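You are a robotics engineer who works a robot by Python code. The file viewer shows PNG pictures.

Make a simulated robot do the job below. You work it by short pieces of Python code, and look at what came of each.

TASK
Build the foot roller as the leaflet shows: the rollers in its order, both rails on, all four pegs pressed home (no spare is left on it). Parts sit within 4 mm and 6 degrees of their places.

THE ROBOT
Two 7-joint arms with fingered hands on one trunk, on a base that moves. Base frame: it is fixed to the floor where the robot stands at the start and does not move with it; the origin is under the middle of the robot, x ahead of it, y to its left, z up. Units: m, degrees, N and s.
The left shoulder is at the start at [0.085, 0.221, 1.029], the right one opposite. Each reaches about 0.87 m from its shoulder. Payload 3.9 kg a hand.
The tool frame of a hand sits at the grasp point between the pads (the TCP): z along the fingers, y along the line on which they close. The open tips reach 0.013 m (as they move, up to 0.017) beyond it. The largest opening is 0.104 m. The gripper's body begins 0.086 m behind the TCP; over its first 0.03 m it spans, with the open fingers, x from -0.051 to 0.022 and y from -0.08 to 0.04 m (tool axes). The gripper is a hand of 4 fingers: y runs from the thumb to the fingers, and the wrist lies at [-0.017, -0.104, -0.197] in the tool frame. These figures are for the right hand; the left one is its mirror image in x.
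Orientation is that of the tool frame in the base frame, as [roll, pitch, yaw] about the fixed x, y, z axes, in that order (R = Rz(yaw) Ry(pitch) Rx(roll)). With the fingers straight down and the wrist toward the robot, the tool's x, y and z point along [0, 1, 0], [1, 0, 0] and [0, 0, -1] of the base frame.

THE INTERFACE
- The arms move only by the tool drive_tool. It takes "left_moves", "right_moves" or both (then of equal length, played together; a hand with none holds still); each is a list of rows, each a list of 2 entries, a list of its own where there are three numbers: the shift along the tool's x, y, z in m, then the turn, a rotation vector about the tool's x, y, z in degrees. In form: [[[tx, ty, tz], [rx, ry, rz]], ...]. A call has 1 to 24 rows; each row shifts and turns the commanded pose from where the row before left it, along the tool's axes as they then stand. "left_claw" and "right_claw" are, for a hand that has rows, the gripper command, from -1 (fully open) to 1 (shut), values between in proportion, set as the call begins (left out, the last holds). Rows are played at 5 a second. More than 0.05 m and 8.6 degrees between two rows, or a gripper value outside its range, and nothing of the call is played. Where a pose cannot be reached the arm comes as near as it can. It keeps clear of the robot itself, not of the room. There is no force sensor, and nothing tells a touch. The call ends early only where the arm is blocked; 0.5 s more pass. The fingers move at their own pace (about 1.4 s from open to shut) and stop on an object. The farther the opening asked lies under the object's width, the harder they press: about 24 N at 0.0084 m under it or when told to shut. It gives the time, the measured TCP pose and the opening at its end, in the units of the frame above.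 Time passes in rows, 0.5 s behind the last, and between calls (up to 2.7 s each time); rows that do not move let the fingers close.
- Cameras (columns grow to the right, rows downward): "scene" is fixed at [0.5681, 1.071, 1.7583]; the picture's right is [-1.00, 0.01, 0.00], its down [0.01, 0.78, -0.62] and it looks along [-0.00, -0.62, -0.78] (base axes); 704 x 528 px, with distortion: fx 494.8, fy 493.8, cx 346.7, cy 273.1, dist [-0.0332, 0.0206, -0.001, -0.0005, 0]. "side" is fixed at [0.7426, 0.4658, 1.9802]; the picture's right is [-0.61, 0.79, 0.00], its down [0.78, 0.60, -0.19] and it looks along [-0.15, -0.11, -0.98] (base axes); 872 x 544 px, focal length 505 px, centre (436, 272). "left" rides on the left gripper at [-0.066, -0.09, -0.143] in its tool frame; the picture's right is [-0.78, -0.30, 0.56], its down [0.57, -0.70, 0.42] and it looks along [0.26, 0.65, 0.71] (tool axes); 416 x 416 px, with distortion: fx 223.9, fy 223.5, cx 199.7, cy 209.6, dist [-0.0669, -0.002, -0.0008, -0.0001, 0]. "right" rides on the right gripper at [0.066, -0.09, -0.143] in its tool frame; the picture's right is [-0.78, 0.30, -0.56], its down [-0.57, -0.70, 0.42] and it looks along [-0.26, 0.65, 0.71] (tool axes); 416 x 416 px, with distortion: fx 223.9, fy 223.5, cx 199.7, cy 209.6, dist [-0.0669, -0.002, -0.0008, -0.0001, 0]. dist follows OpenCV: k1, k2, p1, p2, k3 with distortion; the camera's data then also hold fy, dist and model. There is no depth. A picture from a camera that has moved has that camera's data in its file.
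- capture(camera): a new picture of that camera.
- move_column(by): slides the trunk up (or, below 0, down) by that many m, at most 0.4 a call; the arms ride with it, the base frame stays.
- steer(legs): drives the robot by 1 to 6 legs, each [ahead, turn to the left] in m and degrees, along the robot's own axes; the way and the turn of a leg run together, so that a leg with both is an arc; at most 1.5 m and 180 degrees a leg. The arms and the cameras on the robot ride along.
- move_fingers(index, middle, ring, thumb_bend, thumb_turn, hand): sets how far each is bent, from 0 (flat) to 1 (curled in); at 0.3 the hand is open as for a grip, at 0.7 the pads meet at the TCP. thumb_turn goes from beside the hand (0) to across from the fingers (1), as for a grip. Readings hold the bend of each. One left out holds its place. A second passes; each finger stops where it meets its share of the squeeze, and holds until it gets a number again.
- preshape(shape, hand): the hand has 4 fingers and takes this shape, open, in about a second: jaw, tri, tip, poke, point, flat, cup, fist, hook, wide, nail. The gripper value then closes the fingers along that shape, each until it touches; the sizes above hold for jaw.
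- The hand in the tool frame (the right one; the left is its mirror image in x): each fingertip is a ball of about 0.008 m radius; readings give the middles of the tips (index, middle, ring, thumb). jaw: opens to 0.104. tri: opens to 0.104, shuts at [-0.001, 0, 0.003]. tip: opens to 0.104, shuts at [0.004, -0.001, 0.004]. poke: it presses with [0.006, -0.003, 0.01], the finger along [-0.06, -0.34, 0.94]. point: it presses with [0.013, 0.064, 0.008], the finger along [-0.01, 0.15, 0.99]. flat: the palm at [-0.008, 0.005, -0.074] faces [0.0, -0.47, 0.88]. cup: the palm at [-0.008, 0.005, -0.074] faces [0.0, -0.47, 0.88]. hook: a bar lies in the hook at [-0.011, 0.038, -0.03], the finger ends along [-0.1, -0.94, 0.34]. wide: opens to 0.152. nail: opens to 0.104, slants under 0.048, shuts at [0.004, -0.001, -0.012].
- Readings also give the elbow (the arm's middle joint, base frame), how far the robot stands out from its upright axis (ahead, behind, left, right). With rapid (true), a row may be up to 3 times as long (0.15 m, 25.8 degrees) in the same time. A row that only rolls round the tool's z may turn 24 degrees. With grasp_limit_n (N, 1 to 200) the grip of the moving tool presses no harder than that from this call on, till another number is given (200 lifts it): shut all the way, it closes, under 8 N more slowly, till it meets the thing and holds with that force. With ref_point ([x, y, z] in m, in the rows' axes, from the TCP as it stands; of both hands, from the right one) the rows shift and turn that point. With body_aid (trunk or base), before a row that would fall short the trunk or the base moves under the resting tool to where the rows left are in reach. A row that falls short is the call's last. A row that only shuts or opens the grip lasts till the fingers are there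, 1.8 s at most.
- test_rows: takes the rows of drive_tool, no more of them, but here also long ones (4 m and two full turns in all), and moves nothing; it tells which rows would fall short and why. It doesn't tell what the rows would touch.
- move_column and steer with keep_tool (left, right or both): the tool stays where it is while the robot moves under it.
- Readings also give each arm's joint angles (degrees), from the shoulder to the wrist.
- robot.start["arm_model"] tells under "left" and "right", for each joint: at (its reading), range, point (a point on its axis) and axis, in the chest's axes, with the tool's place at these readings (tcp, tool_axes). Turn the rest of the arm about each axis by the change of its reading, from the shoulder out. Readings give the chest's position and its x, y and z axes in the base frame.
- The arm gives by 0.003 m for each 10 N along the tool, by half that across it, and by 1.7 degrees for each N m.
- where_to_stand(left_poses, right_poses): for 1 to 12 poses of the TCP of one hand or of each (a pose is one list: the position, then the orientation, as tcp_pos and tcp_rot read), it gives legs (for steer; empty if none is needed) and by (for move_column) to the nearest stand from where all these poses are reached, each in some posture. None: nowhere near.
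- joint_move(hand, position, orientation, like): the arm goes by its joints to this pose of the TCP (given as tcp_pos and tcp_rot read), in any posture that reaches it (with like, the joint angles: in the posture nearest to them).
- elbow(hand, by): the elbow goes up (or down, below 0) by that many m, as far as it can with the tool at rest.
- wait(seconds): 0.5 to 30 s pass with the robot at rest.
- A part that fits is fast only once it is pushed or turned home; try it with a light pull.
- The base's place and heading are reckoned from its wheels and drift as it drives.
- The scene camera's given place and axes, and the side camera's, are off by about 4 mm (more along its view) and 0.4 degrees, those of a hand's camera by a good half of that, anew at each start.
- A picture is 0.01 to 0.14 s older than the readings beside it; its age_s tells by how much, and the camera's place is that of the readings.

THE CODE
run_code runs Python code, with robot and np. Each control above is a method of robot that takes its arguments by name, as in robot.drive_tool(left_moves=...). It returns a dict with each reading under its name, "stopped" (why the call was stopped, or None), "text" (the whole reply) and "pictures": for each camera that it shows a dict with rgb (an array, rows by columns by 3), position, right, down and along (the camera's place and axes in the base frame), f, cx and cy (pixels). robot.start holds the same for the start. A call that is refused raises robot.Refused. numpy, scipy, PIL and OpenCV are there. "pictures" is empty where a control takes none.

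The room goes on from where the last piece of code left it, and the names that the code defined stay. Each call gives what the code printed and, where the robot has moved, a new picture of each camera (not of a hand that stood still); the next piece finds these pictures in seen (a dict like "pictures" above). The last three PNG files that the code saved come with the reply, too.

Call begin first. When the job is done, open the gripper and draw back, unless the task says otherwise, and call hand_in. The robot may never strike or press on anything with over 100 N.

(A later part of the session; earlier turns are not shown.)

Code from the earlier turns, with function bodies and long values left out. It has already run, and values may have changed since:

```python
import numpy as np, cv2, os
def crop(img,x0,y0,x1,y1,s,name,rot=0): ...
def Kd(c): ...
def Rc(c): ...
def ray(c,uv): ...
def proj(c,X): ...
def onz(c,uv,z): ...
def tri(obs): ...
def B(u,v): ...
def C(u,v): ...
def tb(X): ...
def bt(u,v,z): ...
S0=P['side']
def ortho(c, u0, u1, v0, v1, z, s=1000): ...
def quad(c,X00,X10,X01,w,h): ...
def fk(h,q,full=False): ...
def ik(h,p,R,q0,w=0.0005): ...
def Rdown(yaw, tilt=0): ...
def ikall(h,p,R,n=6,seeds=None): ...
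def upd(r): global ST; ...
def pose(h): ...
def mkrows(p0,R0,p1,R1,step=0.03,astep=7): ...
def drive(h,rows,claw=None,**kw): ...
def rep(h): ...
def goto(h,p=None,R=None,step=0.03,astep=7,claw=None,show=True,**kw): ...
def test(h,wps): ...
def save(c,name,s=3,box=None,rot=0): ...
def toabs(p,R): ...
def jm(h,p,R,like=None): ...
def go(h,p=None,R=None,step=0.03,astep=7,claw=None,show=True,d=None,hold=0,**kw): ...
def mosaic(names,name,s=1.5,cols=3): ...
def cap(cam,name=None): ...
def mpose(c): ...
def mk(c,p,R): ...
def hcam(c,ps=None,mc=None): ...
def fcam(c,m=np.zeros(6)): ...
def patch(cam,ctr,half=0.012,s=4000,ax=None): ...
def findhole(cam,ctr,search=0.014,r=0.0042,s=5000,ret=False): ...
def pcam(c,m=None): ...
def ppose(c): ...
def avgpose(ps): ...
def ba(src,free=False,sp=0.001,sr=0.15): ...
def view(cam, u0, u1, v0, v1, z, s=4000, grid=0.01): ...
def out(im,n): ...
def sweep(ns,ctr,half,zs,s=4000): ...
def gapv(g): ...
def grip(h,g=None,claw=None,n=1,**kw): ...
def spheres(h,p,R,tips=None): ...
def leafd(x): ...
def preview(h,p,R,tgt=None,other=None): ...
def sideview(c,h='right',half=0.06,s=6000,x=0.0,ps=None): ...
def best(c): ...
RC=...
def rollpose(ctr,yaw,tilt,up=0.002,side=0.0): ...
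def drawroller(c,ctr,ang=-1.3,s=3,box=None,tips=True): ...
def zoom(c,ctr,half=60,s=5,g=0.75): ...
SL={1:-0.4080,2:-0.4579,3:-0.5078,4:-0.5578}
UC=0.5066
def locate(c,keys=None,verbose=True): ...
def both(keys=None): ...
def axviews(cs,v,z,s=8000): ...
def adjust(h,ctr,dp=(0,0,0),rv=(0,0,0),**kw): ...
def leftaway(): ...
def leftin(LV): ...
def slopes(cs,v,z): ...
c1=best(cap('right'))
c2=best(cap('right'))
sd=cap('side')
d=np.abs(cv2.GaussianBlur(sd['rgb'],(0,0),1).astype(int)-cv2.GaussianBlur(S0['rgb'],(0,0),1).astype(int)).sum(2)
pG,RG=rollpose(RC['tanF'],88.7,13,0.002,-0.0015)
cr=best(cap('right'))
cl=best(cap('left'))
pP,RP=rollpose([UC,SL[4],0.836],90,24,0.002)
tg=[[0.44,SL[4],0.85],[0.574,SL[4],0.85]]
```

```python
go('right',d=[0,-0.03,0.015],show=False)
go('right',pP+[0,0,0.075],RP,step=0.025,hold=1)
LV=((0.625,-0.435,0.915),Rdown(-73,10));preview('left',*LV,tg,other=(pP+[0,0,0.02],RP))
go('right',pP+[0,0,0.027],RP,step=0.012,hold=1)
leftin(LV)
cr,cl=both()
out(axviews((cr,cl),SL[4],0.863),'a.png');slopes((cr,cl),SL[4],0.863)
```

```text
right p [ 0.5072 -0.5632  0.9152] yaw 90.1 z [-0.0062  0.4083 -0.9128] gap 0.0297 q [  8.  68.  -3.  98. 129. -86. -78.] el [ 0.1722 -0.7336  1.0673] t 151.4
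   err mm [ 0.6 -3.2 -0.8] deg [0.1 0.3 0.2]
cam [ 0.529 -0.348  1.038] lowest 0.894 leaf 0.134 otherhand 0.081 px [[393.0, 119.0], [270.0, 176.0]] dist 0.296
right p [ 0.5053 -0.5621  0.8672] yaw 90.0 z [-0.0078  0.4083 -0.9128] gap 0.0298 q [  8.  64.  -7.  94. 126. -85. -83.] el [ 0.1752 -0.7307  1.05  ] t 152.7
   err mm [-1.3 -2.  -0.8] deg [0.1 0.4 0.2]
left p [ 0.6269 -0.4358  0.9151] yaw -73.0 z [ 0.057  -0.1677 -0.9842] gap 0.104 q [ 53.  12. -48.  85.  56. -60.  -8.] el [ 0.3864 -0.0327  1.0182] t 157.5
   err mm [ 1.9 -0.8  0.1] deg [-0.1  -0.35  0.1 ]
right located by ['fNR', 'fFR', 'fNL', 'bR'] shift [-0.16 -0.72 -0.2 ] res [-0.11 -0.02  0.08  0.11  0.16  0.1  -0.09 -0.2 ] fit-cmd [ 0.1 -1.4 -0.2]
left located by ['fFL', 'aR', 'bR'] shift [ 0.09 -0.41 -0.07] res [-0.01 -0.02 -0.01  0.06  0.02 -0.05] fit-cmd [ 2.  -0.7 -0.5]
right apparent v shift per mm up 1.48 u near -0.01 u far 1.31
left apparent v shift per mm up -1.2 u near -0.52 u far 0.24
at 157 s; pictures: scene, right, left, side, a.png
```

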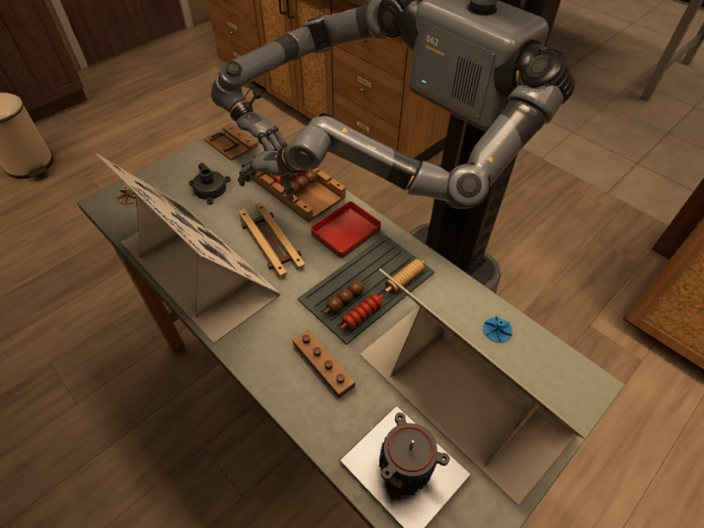

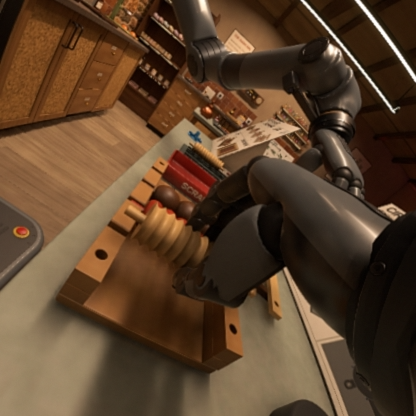

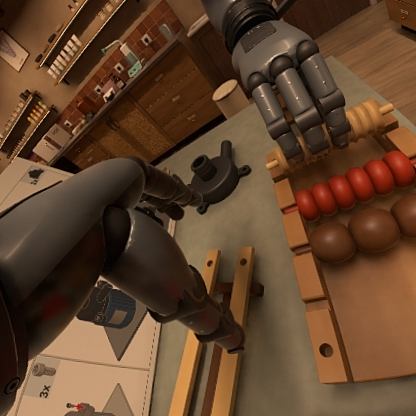

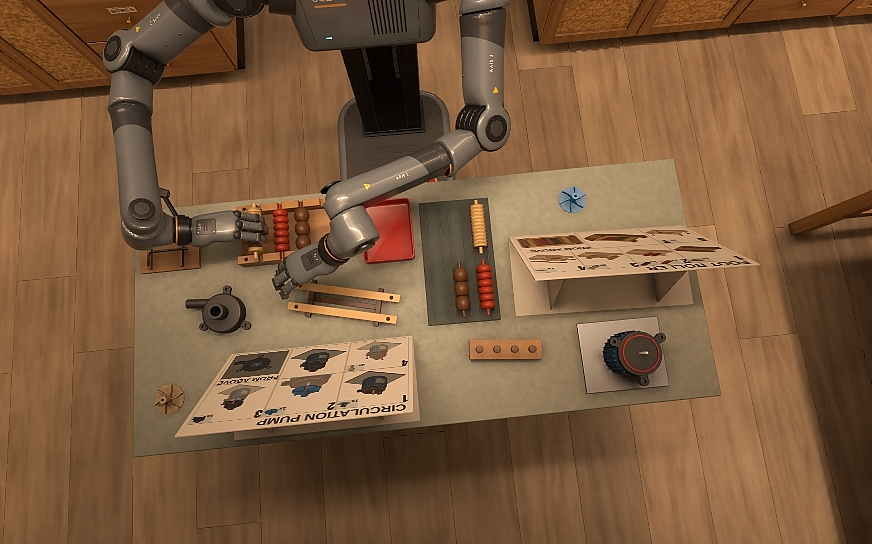

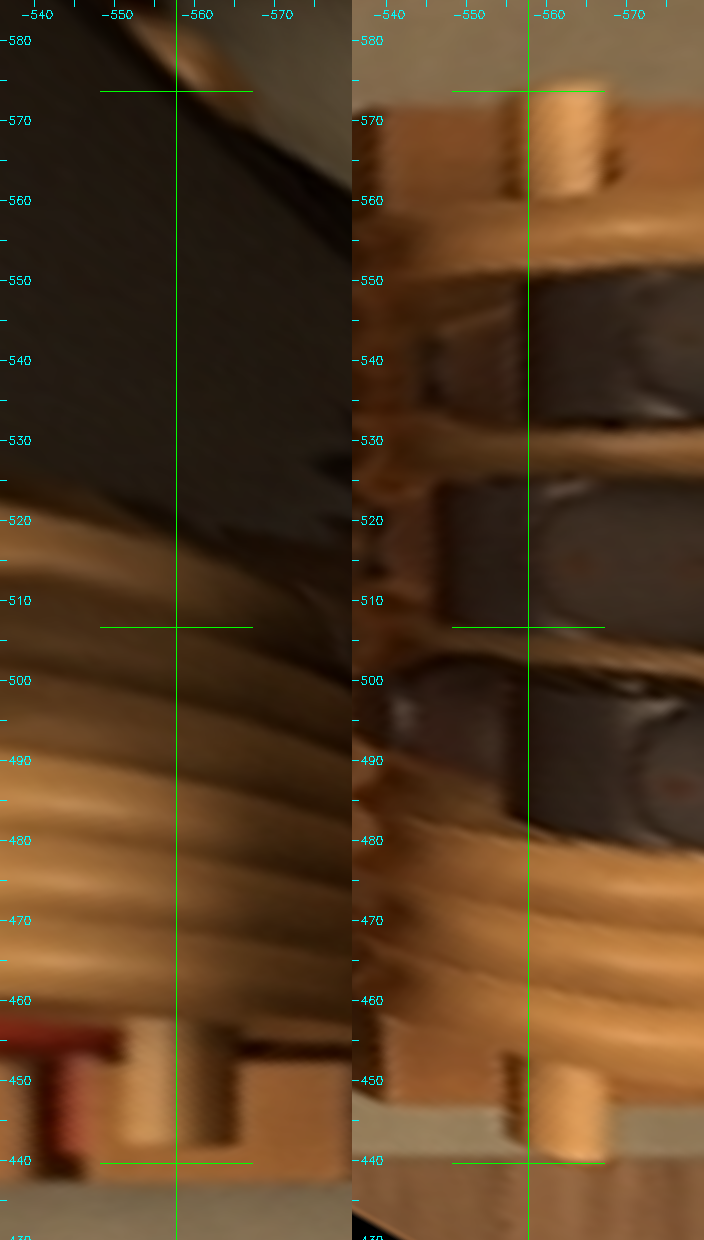

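```python
adjust('right',[UC,SL[4],0.863],dp=(-0.0014,0.0028,-0.001),rv=(0,-0.3,0.5),hold=1,show=False)
go('right',d=[0,0,-0.0125],step=0.003,hold=2)
cr,cl=both()
out(axviews((cr,cl),SL[4],0.850),'a.png')
```

```text
right p [ 0.5051 -0.5592  0.8557] yaw 90.6 z [-0.0043  0.4115 -0.9114] gap 0.0295 q [  8.  63.  -8.  93. 125. -85. -84.] el [ 0.1766 -0.7266  1.044 ] t 159.6
   err mm [-0.1 -1.9  1.2] deg [0.3 0.3 0.1]
right located by ['fNR', 'fFR', 'fNL', 'bR'] shift [-0.17  0.11 -0.21] res [-0.1  -0.03  0.03  0.19  0.29  0.12 -0.13 -0.38] fit-cmd [-0.7 -1.5  0.3]
left located by ['fFR', 'fFL', 'aR', 'bR'] shift [ 0.37 -1.17 -0.03] res [-0.04  0.03 -0.03 -0.02  0.05 -0.01  0.02 -0.03] fit-cmd [ 1.8 -1.9 -0.6]
at 160 s; pictures: scene, right, side, a.png
```

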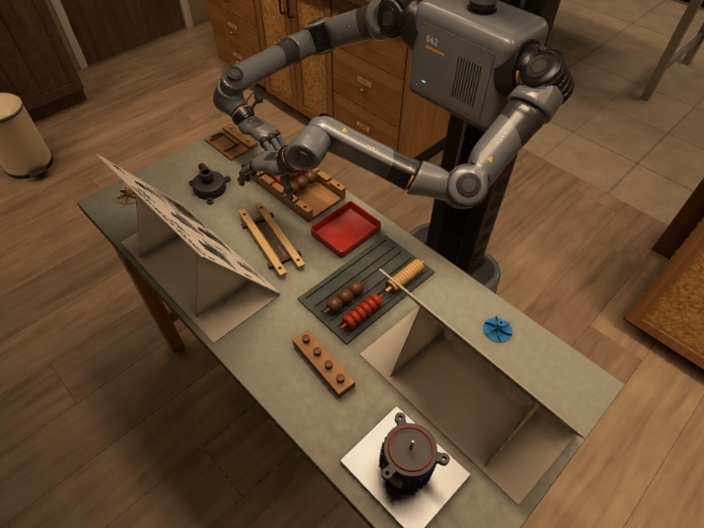

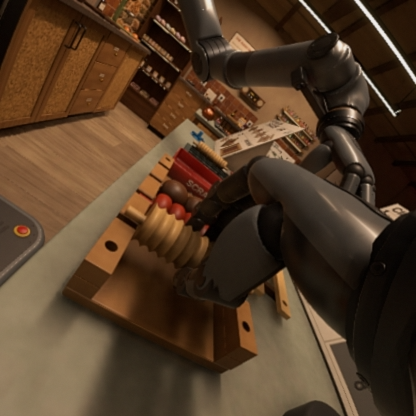

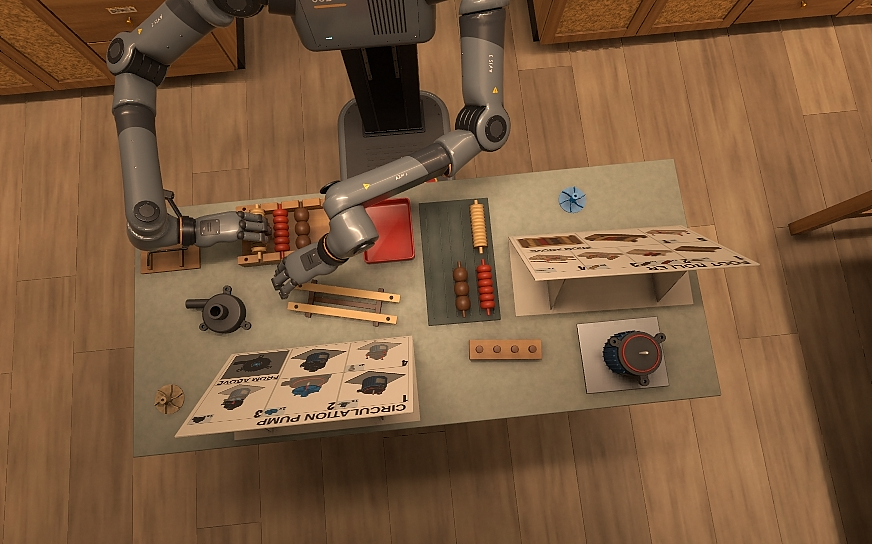

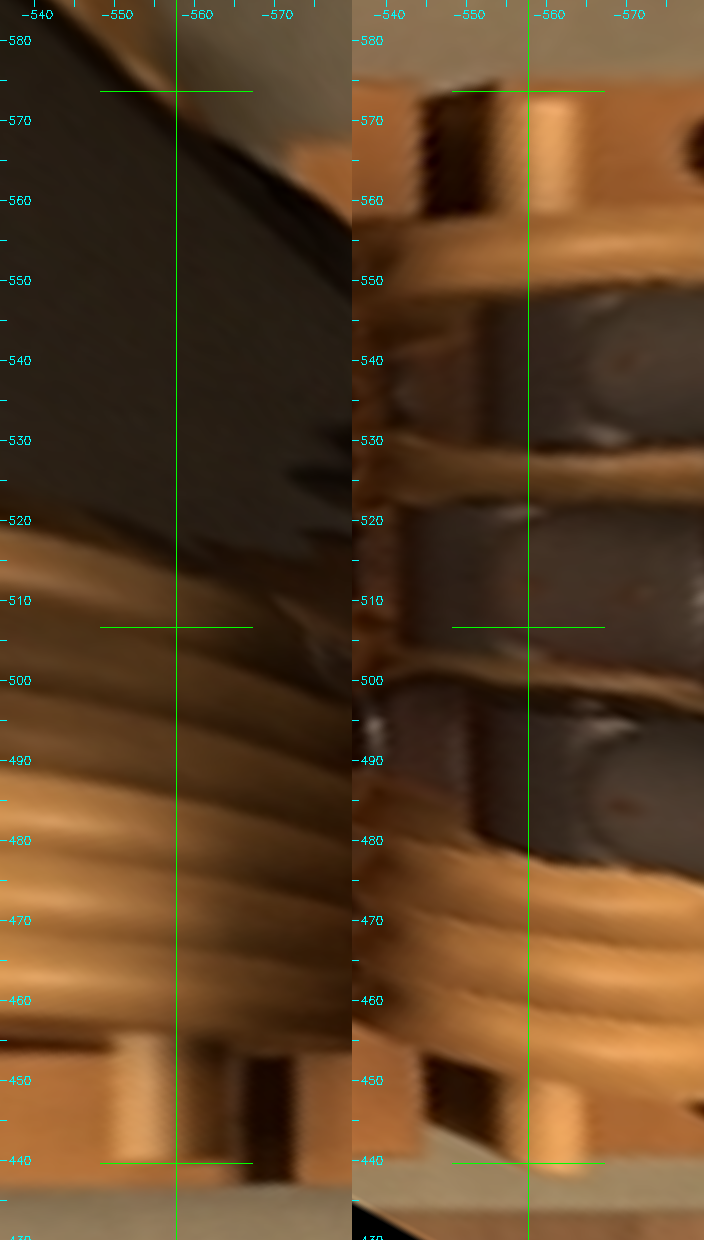

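```python
go('right',d=[0.0003,0.0003,-0.012],step=0.003,hold=2)
cr,cl=both()
out(axviews((cr,cl),SL[4],0.838),'a.png')
```

```text
right p [ 0.5036 -0.5593  0.8436] yaw 90.6 z [-0.0043  0.4115 -0.9114] gap 0.0289 q [  8.  62.  -8.  92. 124. -85. -85.] el [ 0.1777 -0.7203  1.0362] t 161.2
   err mm [-1.9 -2.3  1.1] deg [0.3 0.3 0.1]
right located by ['fNR', 'fFR', 'fNL', 'bR'] shift [ 0.72  0.33 -0.2 ] res [-0.1   0.02  0.02  0.1   0.34  0.13 -0.1  -0.3 ] fit-cmd [-0.6 -1.   0.5]
left located by ['fNR', 'fFR', 'fFL', 'aR', 'bR'] shift [ 0.39 -0.16 -0.46] res [ 0.06  0.04 -0.03 -0.    0.   -0.08 -0.01  0.07 -0.03  0.04] fit-cmd [ 1.7 -1.1 -0.7]
at 161 s; pictures: scene, right, side, a.png
```

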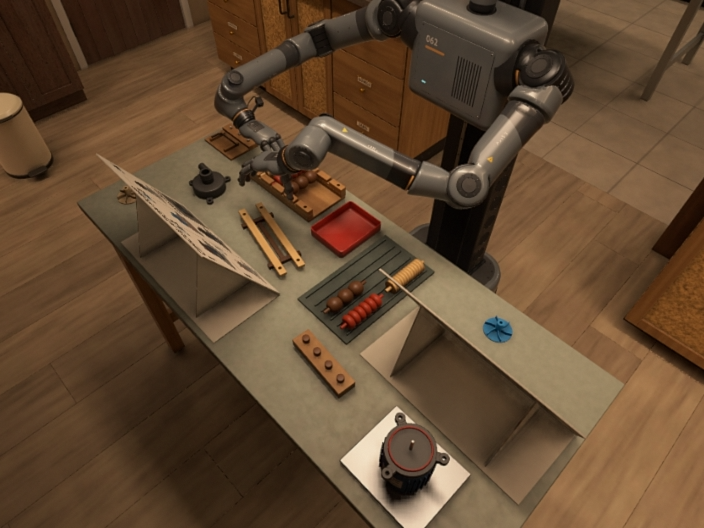

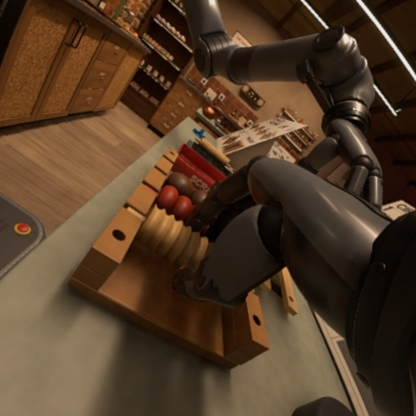

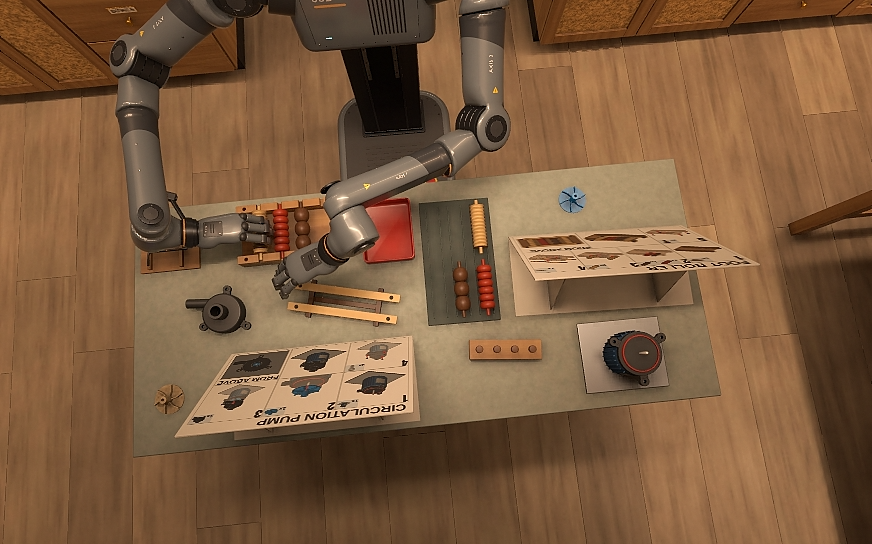

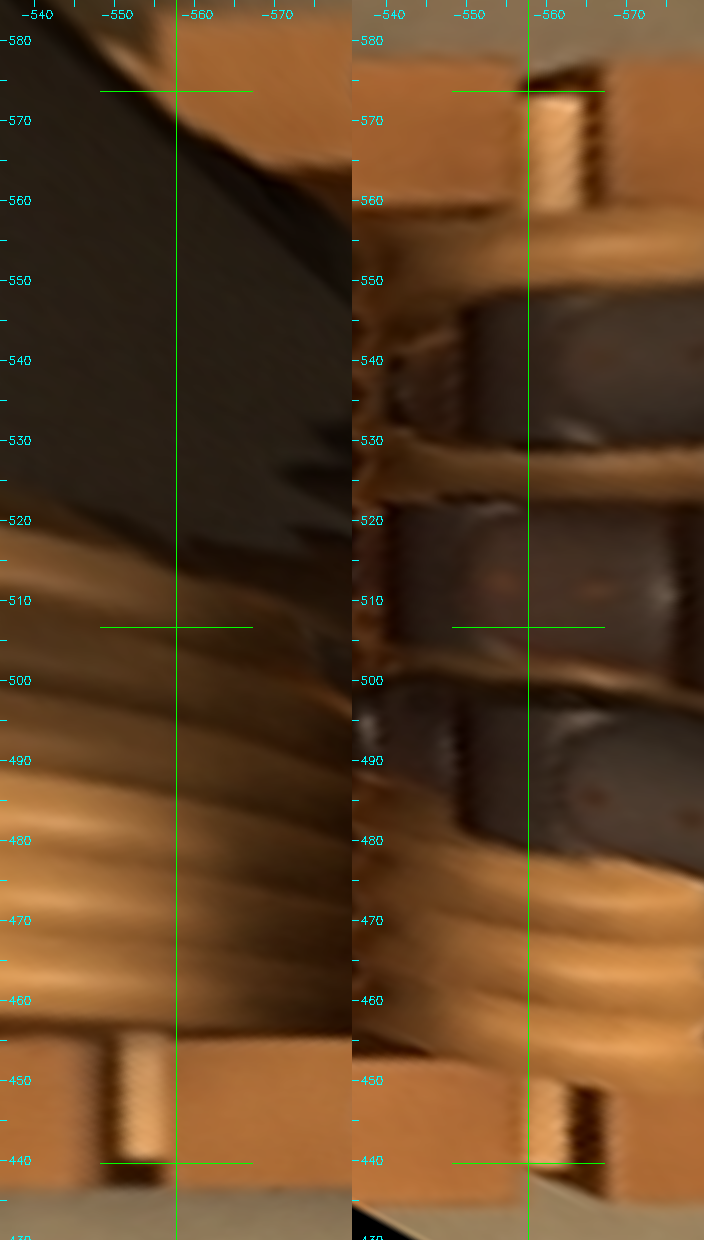

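```python
grip('right',0.040)
go('right',d=[0,-0.003,0.009],step=0.004,show=False)
go('right',d=[0,-0.007,0.025],step=0.008,show=False)
go('right',d=[0,-0.03,0.05],step=0.02,hold=1,show=False)
grip('right',0.048)
cl=locate(cap('left'));out(view(hcam(cl),0.42,0.59,-0.62,-0.34,0.836),'b.png')
leftaway()
go('left',(0.47,0.12,0.98),Rdown(-35,10))
pG,RG=rollpose(RC['tanN'],88.7,10,0.002,0)
test('right',[(pG+[0,-0.03,0.10],RG),(pG,RG)])
preview('right',pG+[0,-0.03,0.10],RG);preview('right',pG,RG)
go('right',pG+[0,-0.03,0.10],RG,show=False)
go('right',pG+[0,0,0.04],RG,hold=2)
cr=best(cap('right'));cl=best(cap('left'))
out(np.hstack([drawroller(cr,RC['tanN'],s=2),drawroller(cl,RC['tanN'],s=2)]),'a.png')
```

```text
gap 0.0409 tips [[8.8, 27.3, 4.8], [-10.7, 27.6, 4.8], [-32.1, 27.1, -0.1], [-0.3, -29.5, 3.1]] bend [0.54, 0.54, 0.55, 0.53, 1.0]
gap 0.0467 tips [[10.0, 30.9, 4.6], [-10.3, 32.1, 4.8], [-32.4, 32.0, -0.7], [0.0, -33.5, 2.9]] bend [0.52, 0.51, 0.52, 0.53, 1.0]
left located by ['fNR', 'fFR', 'fFL', 'aR', 'bR'] shift [ 0.36 -0.18 -0.41] res [ 0.11  0.02 -0.19  0.02  0.   -0.08 -0.03  0.02  0.09  0.09] fit-cmd [ 2.1 -1.4 -0.3]
left p [0.4728 0.1214 0.9796] yaw -35.1 z [ 0.1449 -0.1018 -0.9842] gap 0.104 q [-21.  45.  36. 137.  82. -79. -19.] el [0.056  0.197  0.9899] t 172.4
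   err mm [ 2.8  1.4 -0.4] deg [-0.11 -0.16 -0.1 ]
every row is in reach
right fingertips at the last pose, as now bent (base frame): [[0.396, 0.359, 0.829], [0.411, 0.374, 0.829], [0.427, 0.387, 0.833], [0.446, 0.319, 0.819]]
cam [ 0.475 -0.188  1.058] lowest 0.911 leaf 0.072 otherhand 0.089
cam [ 0.475 -0.158  0.958] lowest 0.811 leaf 0.015 otherhand 0.100
right p [ 0.5444 -0.0447  0.8689] yaw 88.7 z [-0.0032  0.1755 -0.9845] gap 0.0467 q [ 55.  16. -60.  91.  70. -54. -19.] el [ 0.3827 -0.4858  1.0238] t 178.1
   err mm [ 0.4 -2.3 -1. ] deg [0.11 0.4  0.1 ]
at 178 s; pictures: scene, right, left, side, b.png, a.png
```

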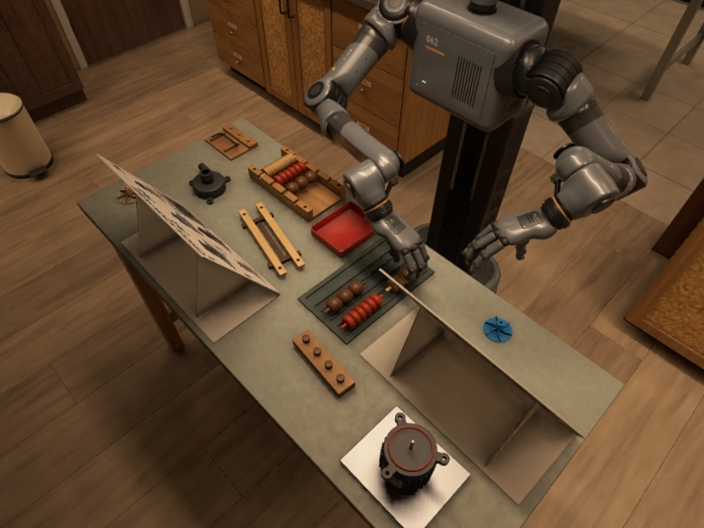

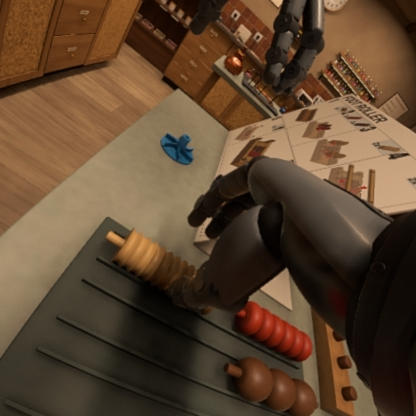

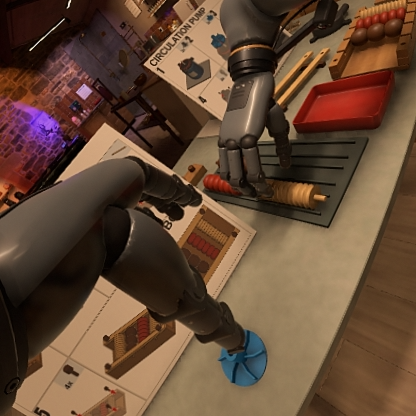

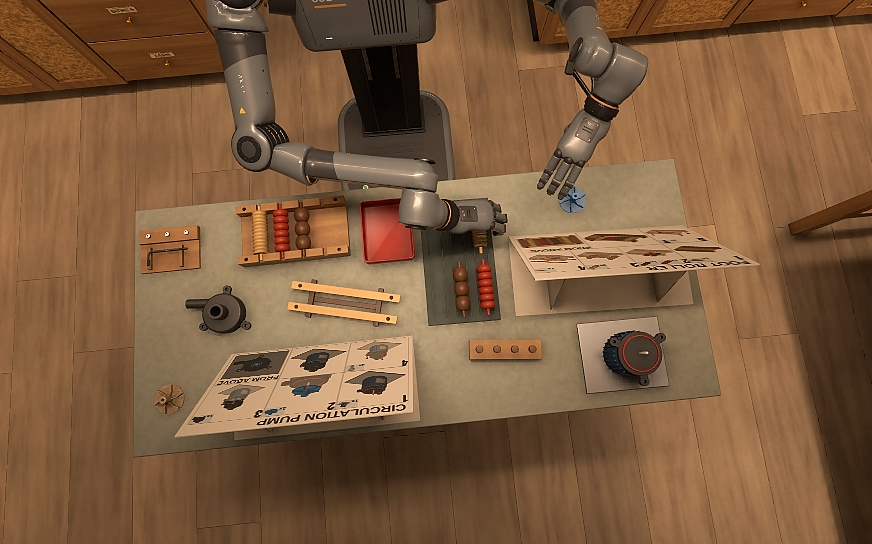

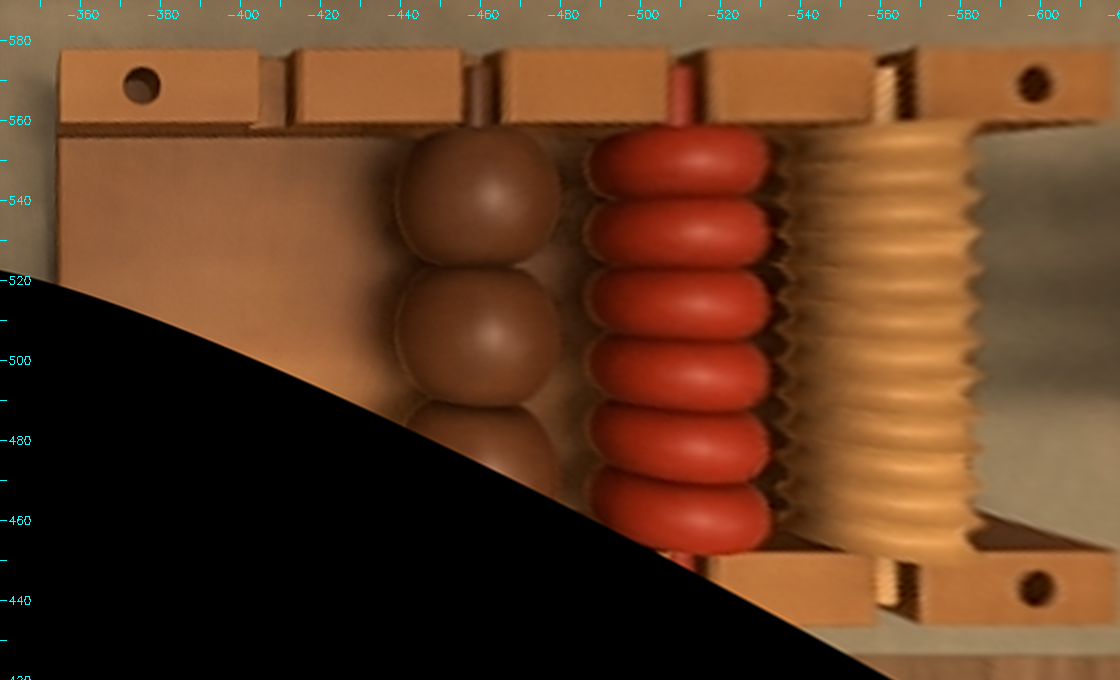

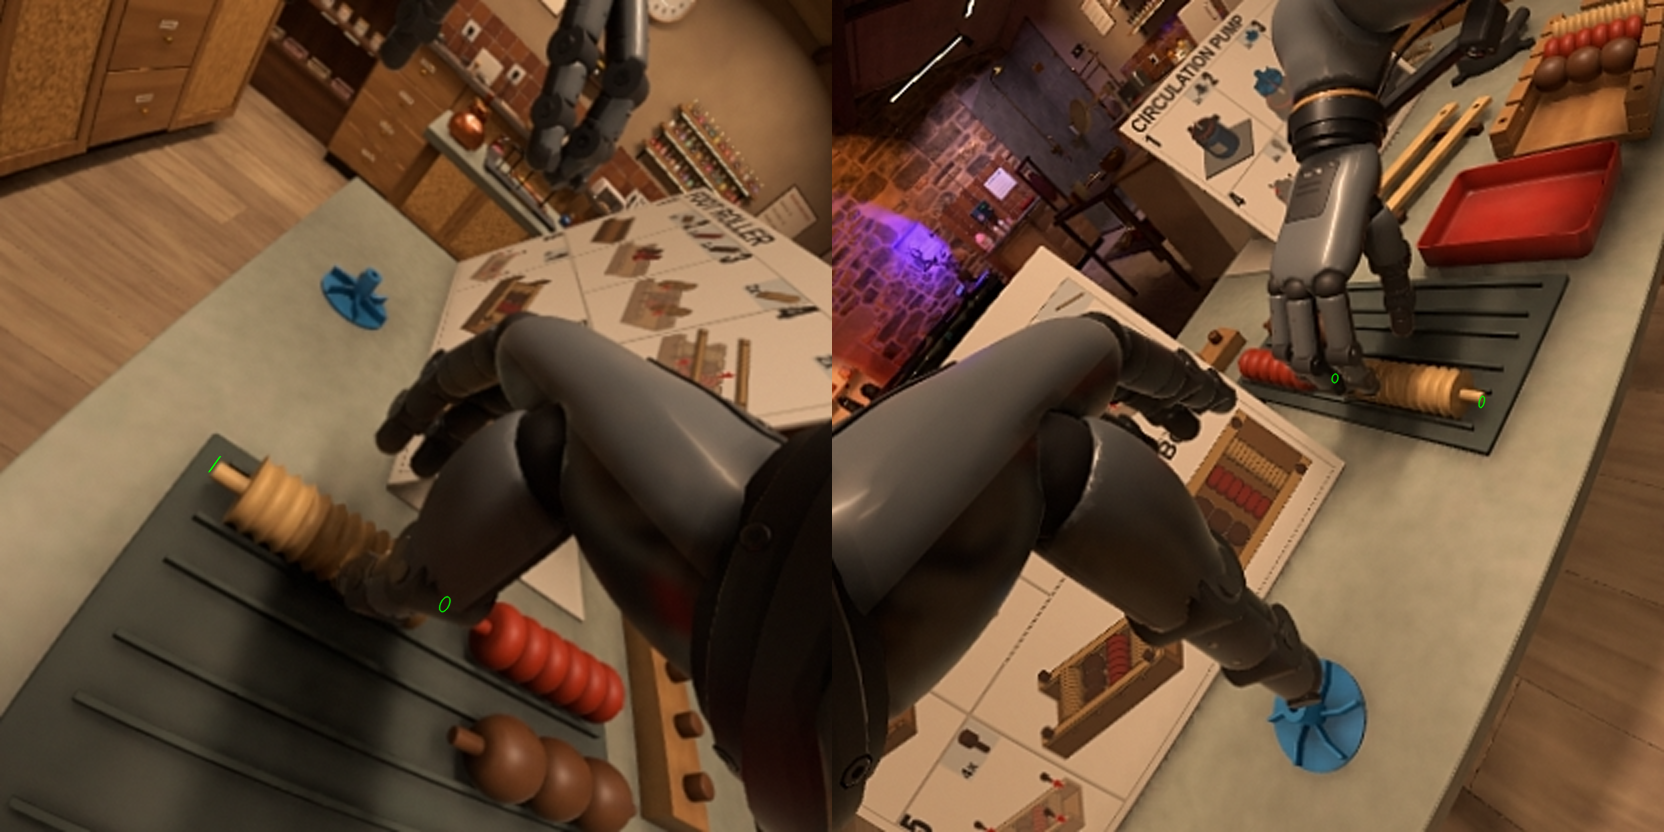

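```python
pG=pG+[0.0003,-0.0003,0.0005]
go('right',pG,RG,step=0.007,hold=1)
grip('right',claw=1,grasp_limit_n=10)
go('right',d=[0,0,0.025],step=0.008,show=False)
go('right',d=[0,-0.02,0.06],step=0.02)
pP,RP=rollpose([UC,SL[1],0.836],90.5,-18,0.002)
test('right',[(pP+[0,0,0.075],RP),(pP,RP)])
tg=[[0.44,SL[1],0.85],[0.574,SL[1],0.85]]
LV=((0.635,-0.285,0.915),Rdown(-76,10));preview('left',*LV,tg,other=(pP+[0,0,0.02],RP))
c=best(cap('right'));save(c,'a.png',2)
```

```text
right p [ 0.5427 -0.0435  0.8306] yaw 88.8 z [-0.0035  0.1755 -0.9845] gap 0.0467 q [ 52.  14. -62.  87.  70. -51. -22.] el [ 0.3715 -0.4784  1.0088] t 180.2
   err mm [-1.6 -0.8  0.2] deg [0.11 0.4  0.2 ]
gap 0.0312 tips [[8.8, 24.0, 4.8], [-11.0, 23.5, 4.1], [-31.0, 21.3, -0.1], [0.1, -23.4, 3.3]] bend [0.58, 0.58, 0.59, 0.58, 1.0]
right p [ 0.5434 -0.0638  0.9174] yaw 88.7 z [-0.0032  0.1755 -0.9845] gap 0.0311 q [ 57.  20. -57.  97.  73. -58. -16.] el [ 0.3859 -0.5056  1.0417] t 184.2
   err mm [-0.8 -1.   2. ] deg [0.11 0.4  0.1 ]
every row is in reach
right fingertips at the last pose, as now bent (base frame): [[0.626, 0.063, 0.829], [0.641, 0.076, 0.829], [0.655, 0.091, 0.833], [0.664, 0.037, 0.845]]
cam [ 0.544 -0.193  1.038] lowest 0.894 leaf 0.128 otherhand 0.076 px [[391.0, 113.0], [272.0, 173.0]] dist 0.304
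at 184 s; pictures: scene, right, side, a.png
```

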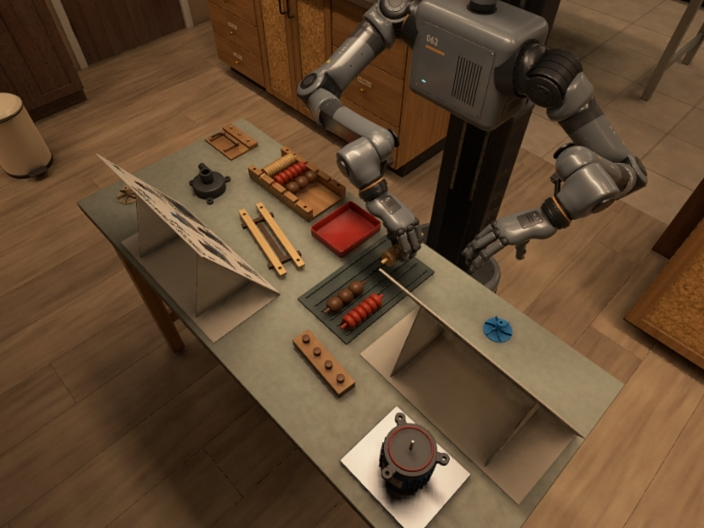

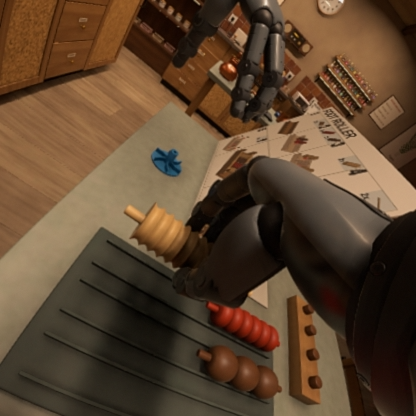

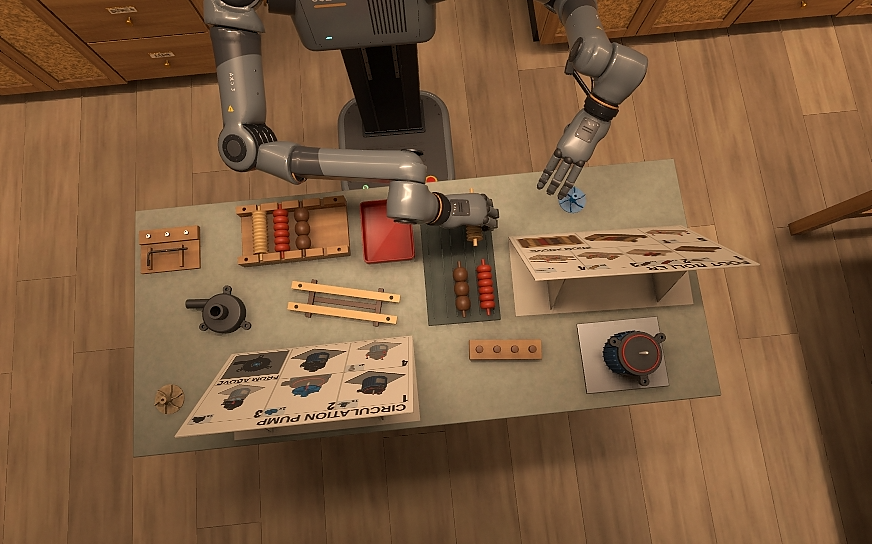

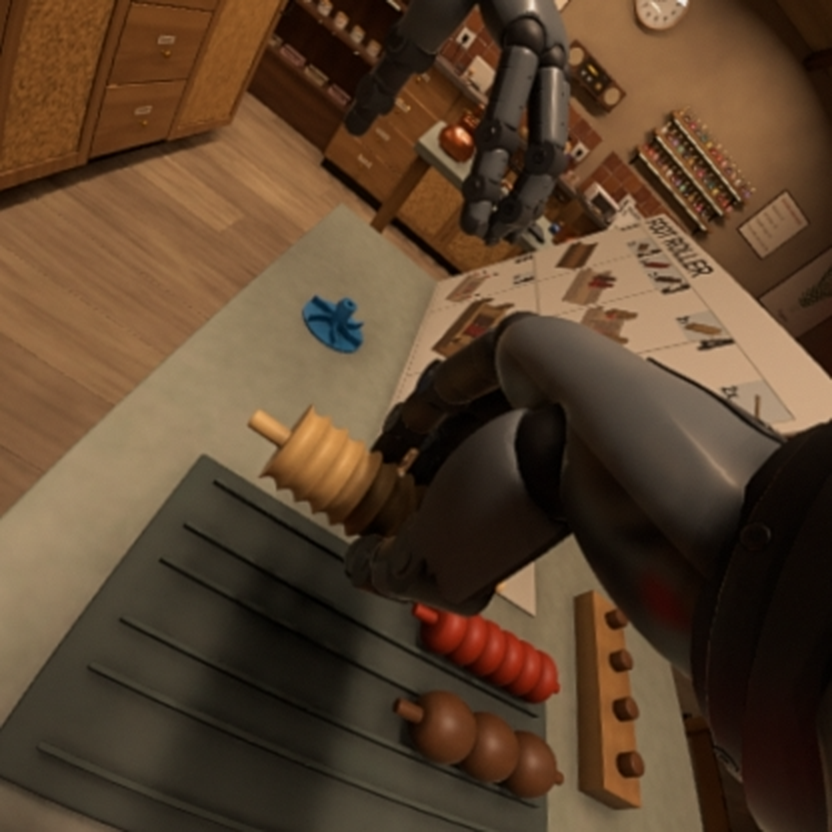

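```python
go('right',pP+[0,0,0.075],RP,step=0.025,hold=1)
go('right',pP+[0,0,0.028],RP,step=0.012,hold=1)
preview('left',(0.56,-0.2,1.0),Rdown(-50,10))
leftin(LV)
cr,cl=both()
out(axviews((cr,cl),SL[1],0.864),'a.png');slopes((cr,cl),SL[1],0.864)
```

```text
right p [ 0.5036 -0.4069  0.9181] yaw 90.5 z [-0.0045 -0.3091 -0.951 ] gap 0.0301 q [ 44.  67. -45. 127.  89. -80. -28.] el [ 0.2874 -0.708   1.1177] t 187.6
   err mm [-3.  -0.6  1.9] deg [-0.   0.4 -0.1]
right p [ 0.5053 -0.4073  0.8691] yaw 90.5 z [-0.0045 -0.3091 -0.951 ] gap 0.0302 q [ 41.  65. -49. 124.  82. -76. -30.] el [ 0.2838 -0.7048  1.0978] t 188.8
   err mm [-1.3 -1.  -0.1] deg [-0.   0.4 -0.1]
cam [ 0.438 -0.157  1.123] lowest 0.979 leaf 0.203 otherhand 0.106
left p [ 0.6354 -0.286   0.9158] yaw -76.1 z [ 0.0409 -0.1723 -0.9842] gap 0.104 q [ 44.  31. -38.  99.  71. -65. -22.] el [0.3577 0.0749 1.0111] t 193.2
   err mm [ 0.4 -1.   0.8] deg [-0.22  0.05 -0.1 ]
right located by ['fNL', 'aR', 'bR'] shift [-0.68  0.81 -0.48] res [ 0.01 -0.03 -0.   -0.02 -0.04 -0.01] fit-cmd [-1.8  0.1  0.3]
left located by ['fFR', 'fFL', 'fNL', 'aR', 'bR'] shift [-1.03 -0.07  0.2 ] res [ 0.03  0.02  0.01 -0.13  0.06  0.09 -0.12 -0.1   0.06  0.07] fit-cmd [-0.7 -0.8  0.7]
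right apparent v shift per mm up 0.24 u near 0.0 u far 0.76
left apparent v shift per mm up -1.23 u near -0.59 u far 0.17
at 193 s; pictures: scene, right, left, side, a.png
```

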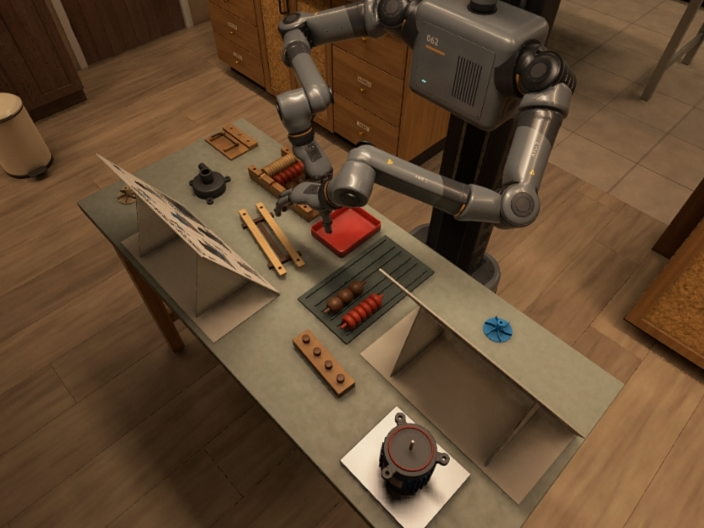

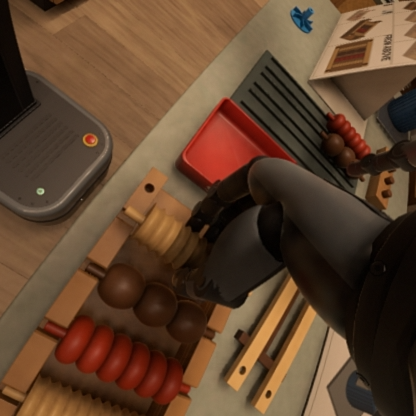

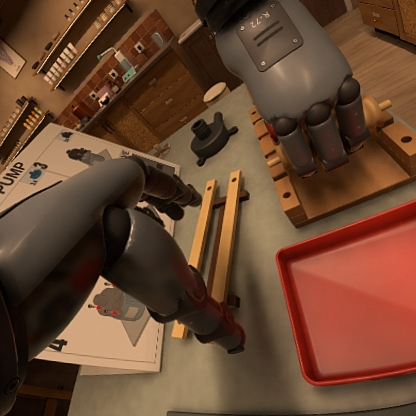

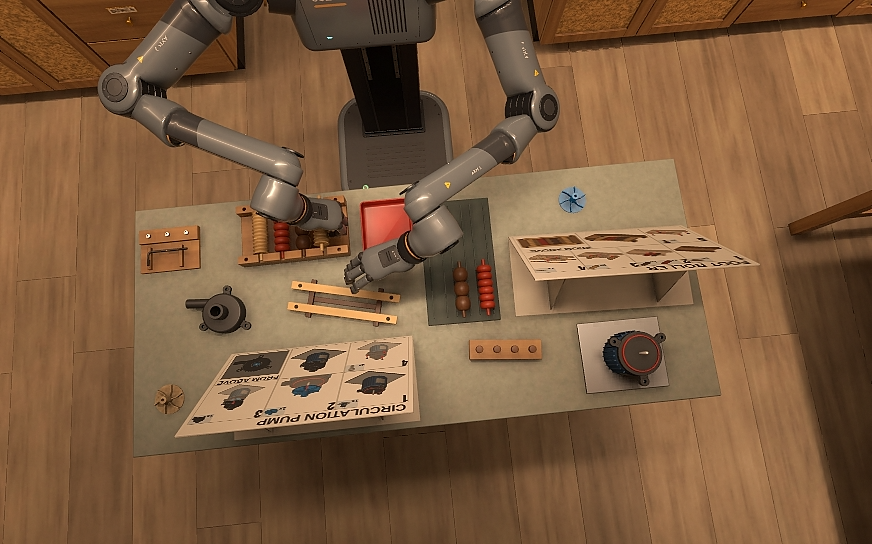

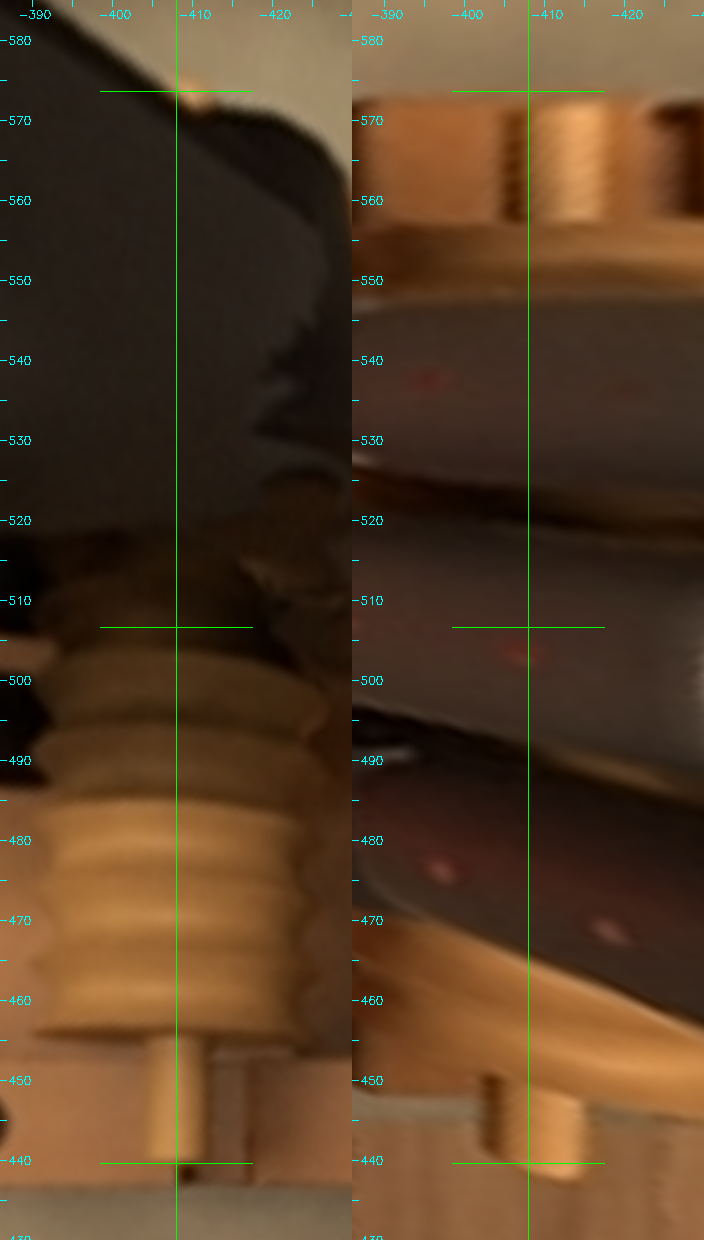

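```python
adjust('right',[UC,SL[1],0.864],dp=(0.0003,0.0008,-0.001),rv=(0,0.3,0.5),hold=1,show=False)
go('right',d=[0,0,-0.0138],step=0.003,hold=2)
cr,cl=both()
out(axviews((cr,cl),SL[1],0.850),'a.png')
```

```text
right p [ 0.5064 -0.4071  0.855 ] yaw 91.1 z [-0.0035 -0.3074 -0.9516] gap 0.0306 q [ 40.  64. -50. 123.  80. -75. -31.] el [ 0.2815 -0.704   1.0858] t 195.5
   err mm [-0.5 -1.6  0.6] deg [ 0.09  0.2  -0.1 ]
right located by ['fNL', 'aR', 'bR'] shift [-0.81  0.64 -0.36] res [ 0.01 -0.01 -0.18 -0.02  0.16 -0.02] fit-cmd [-1.3  0.1 -0.3]
left located by ['fFR', 'fFL', 'fNL', 'aR', 'bR'] shift [-0.27 -0.28  0.58] res [-0.04  0.08 -0.01 -0.18  0.08  0.09 -0.11 -0.05  0.04  0.03] fit-cmd [-0.3 -1.1  1.2]
at 195 s; pictures: scene, right, side, a.png
```

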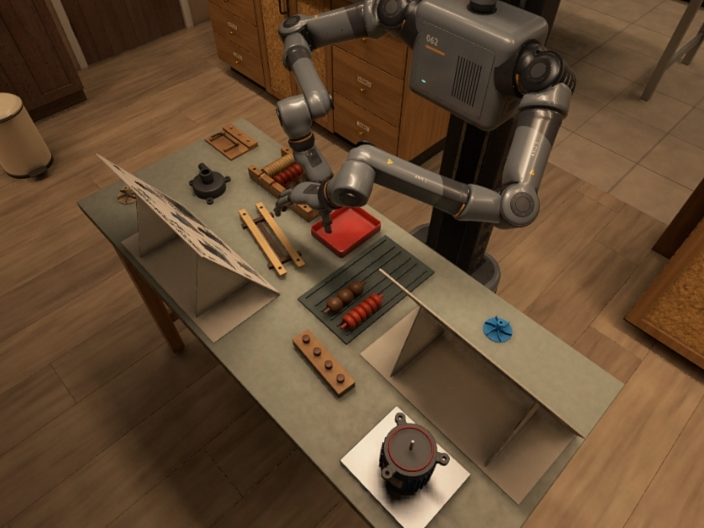

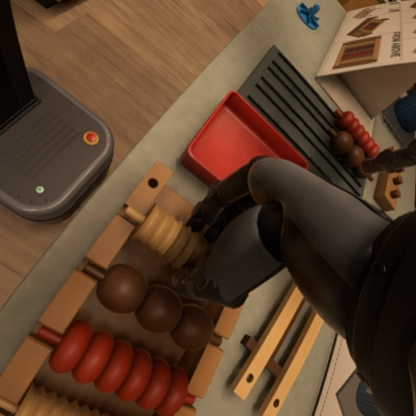

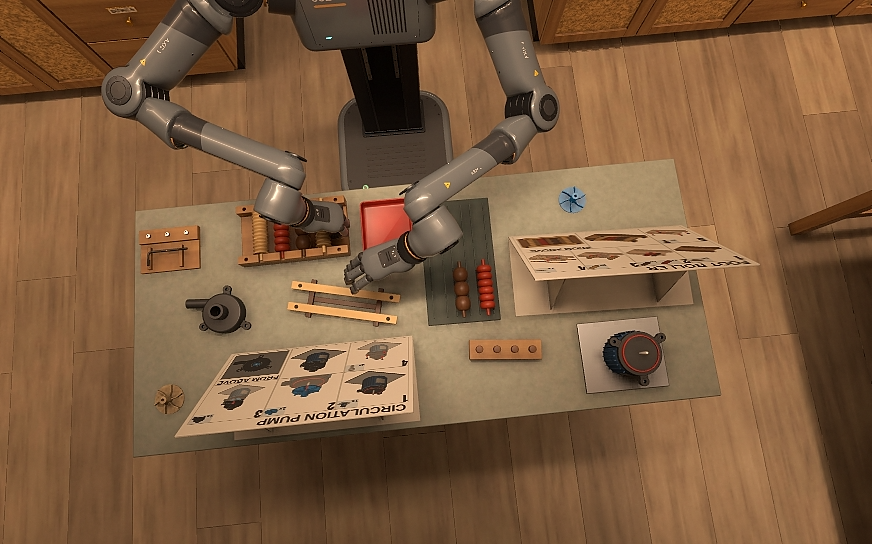

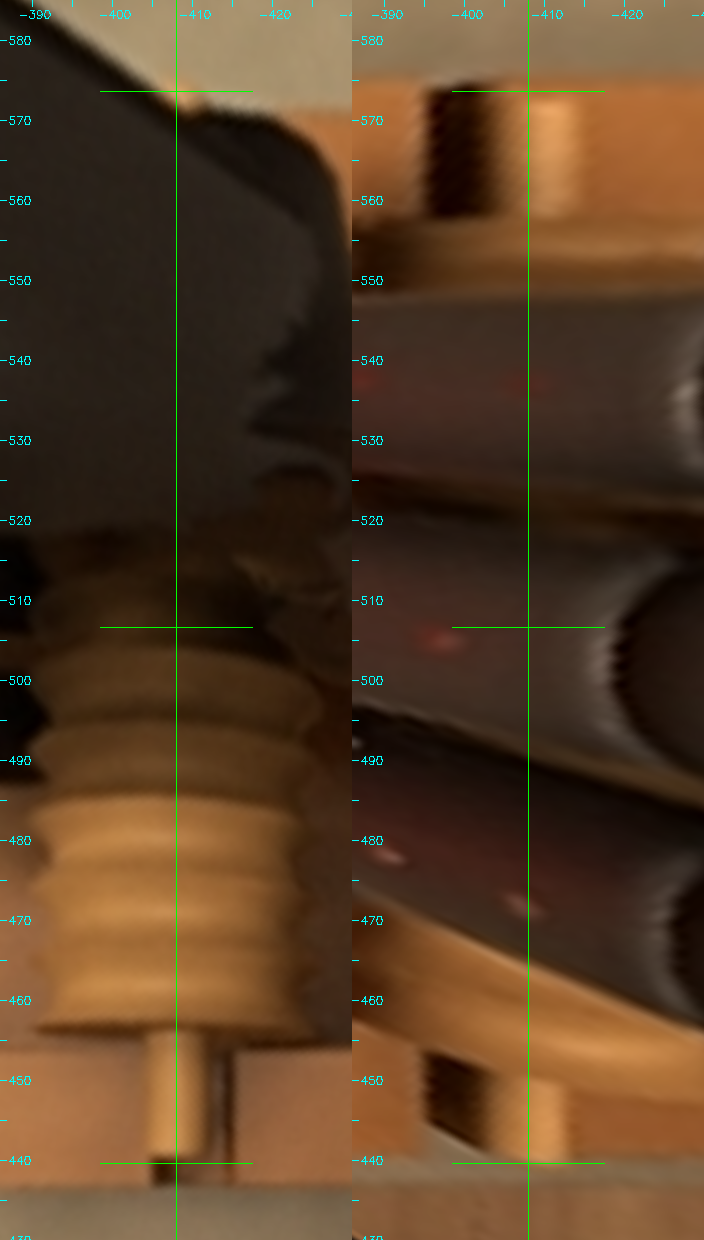

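```python
go('right',d=[0,0,-0.0118],step=0.003,hold=2)
cr,cl=both()
out(axviews((cr,cl),SL[1],0.8375),'a.png')
```

```text
right p [ 0.5066 -0.4071  0.8425] yaw 91.2 z [-0.0029 -0.3075 -0.9516] gap 0.0298 q [ 40.  63. -51. 122.  79. -74. -32.] el [ 0.2812 -0.6982  1.0834] t 196.7
   err mm [-0.3 -1.6 -0.1] deg [ 0.09  0.2  -0.  ]
right located by ['fNL', 'aR', 'bR'] shift [0.3  1.11 0.07] res [ 0.04 -0.01 -0.02 -0.07  0.02  0.04] fit-cmd [-0.1  0.2  0.1]
left located by ['fFR', 'fFL', 'fNL', 'aR', 'bR'] shift [-0.2  -0.18  0.54] res [-0.13  0.16 -0.05 -0.12  0.11  0.07 -0.07 -0.16  0.07  0.02] fit-cmd [-0.2 -0.8  1.2]
at 197 s; pictures: scene, right, side, a.png
```

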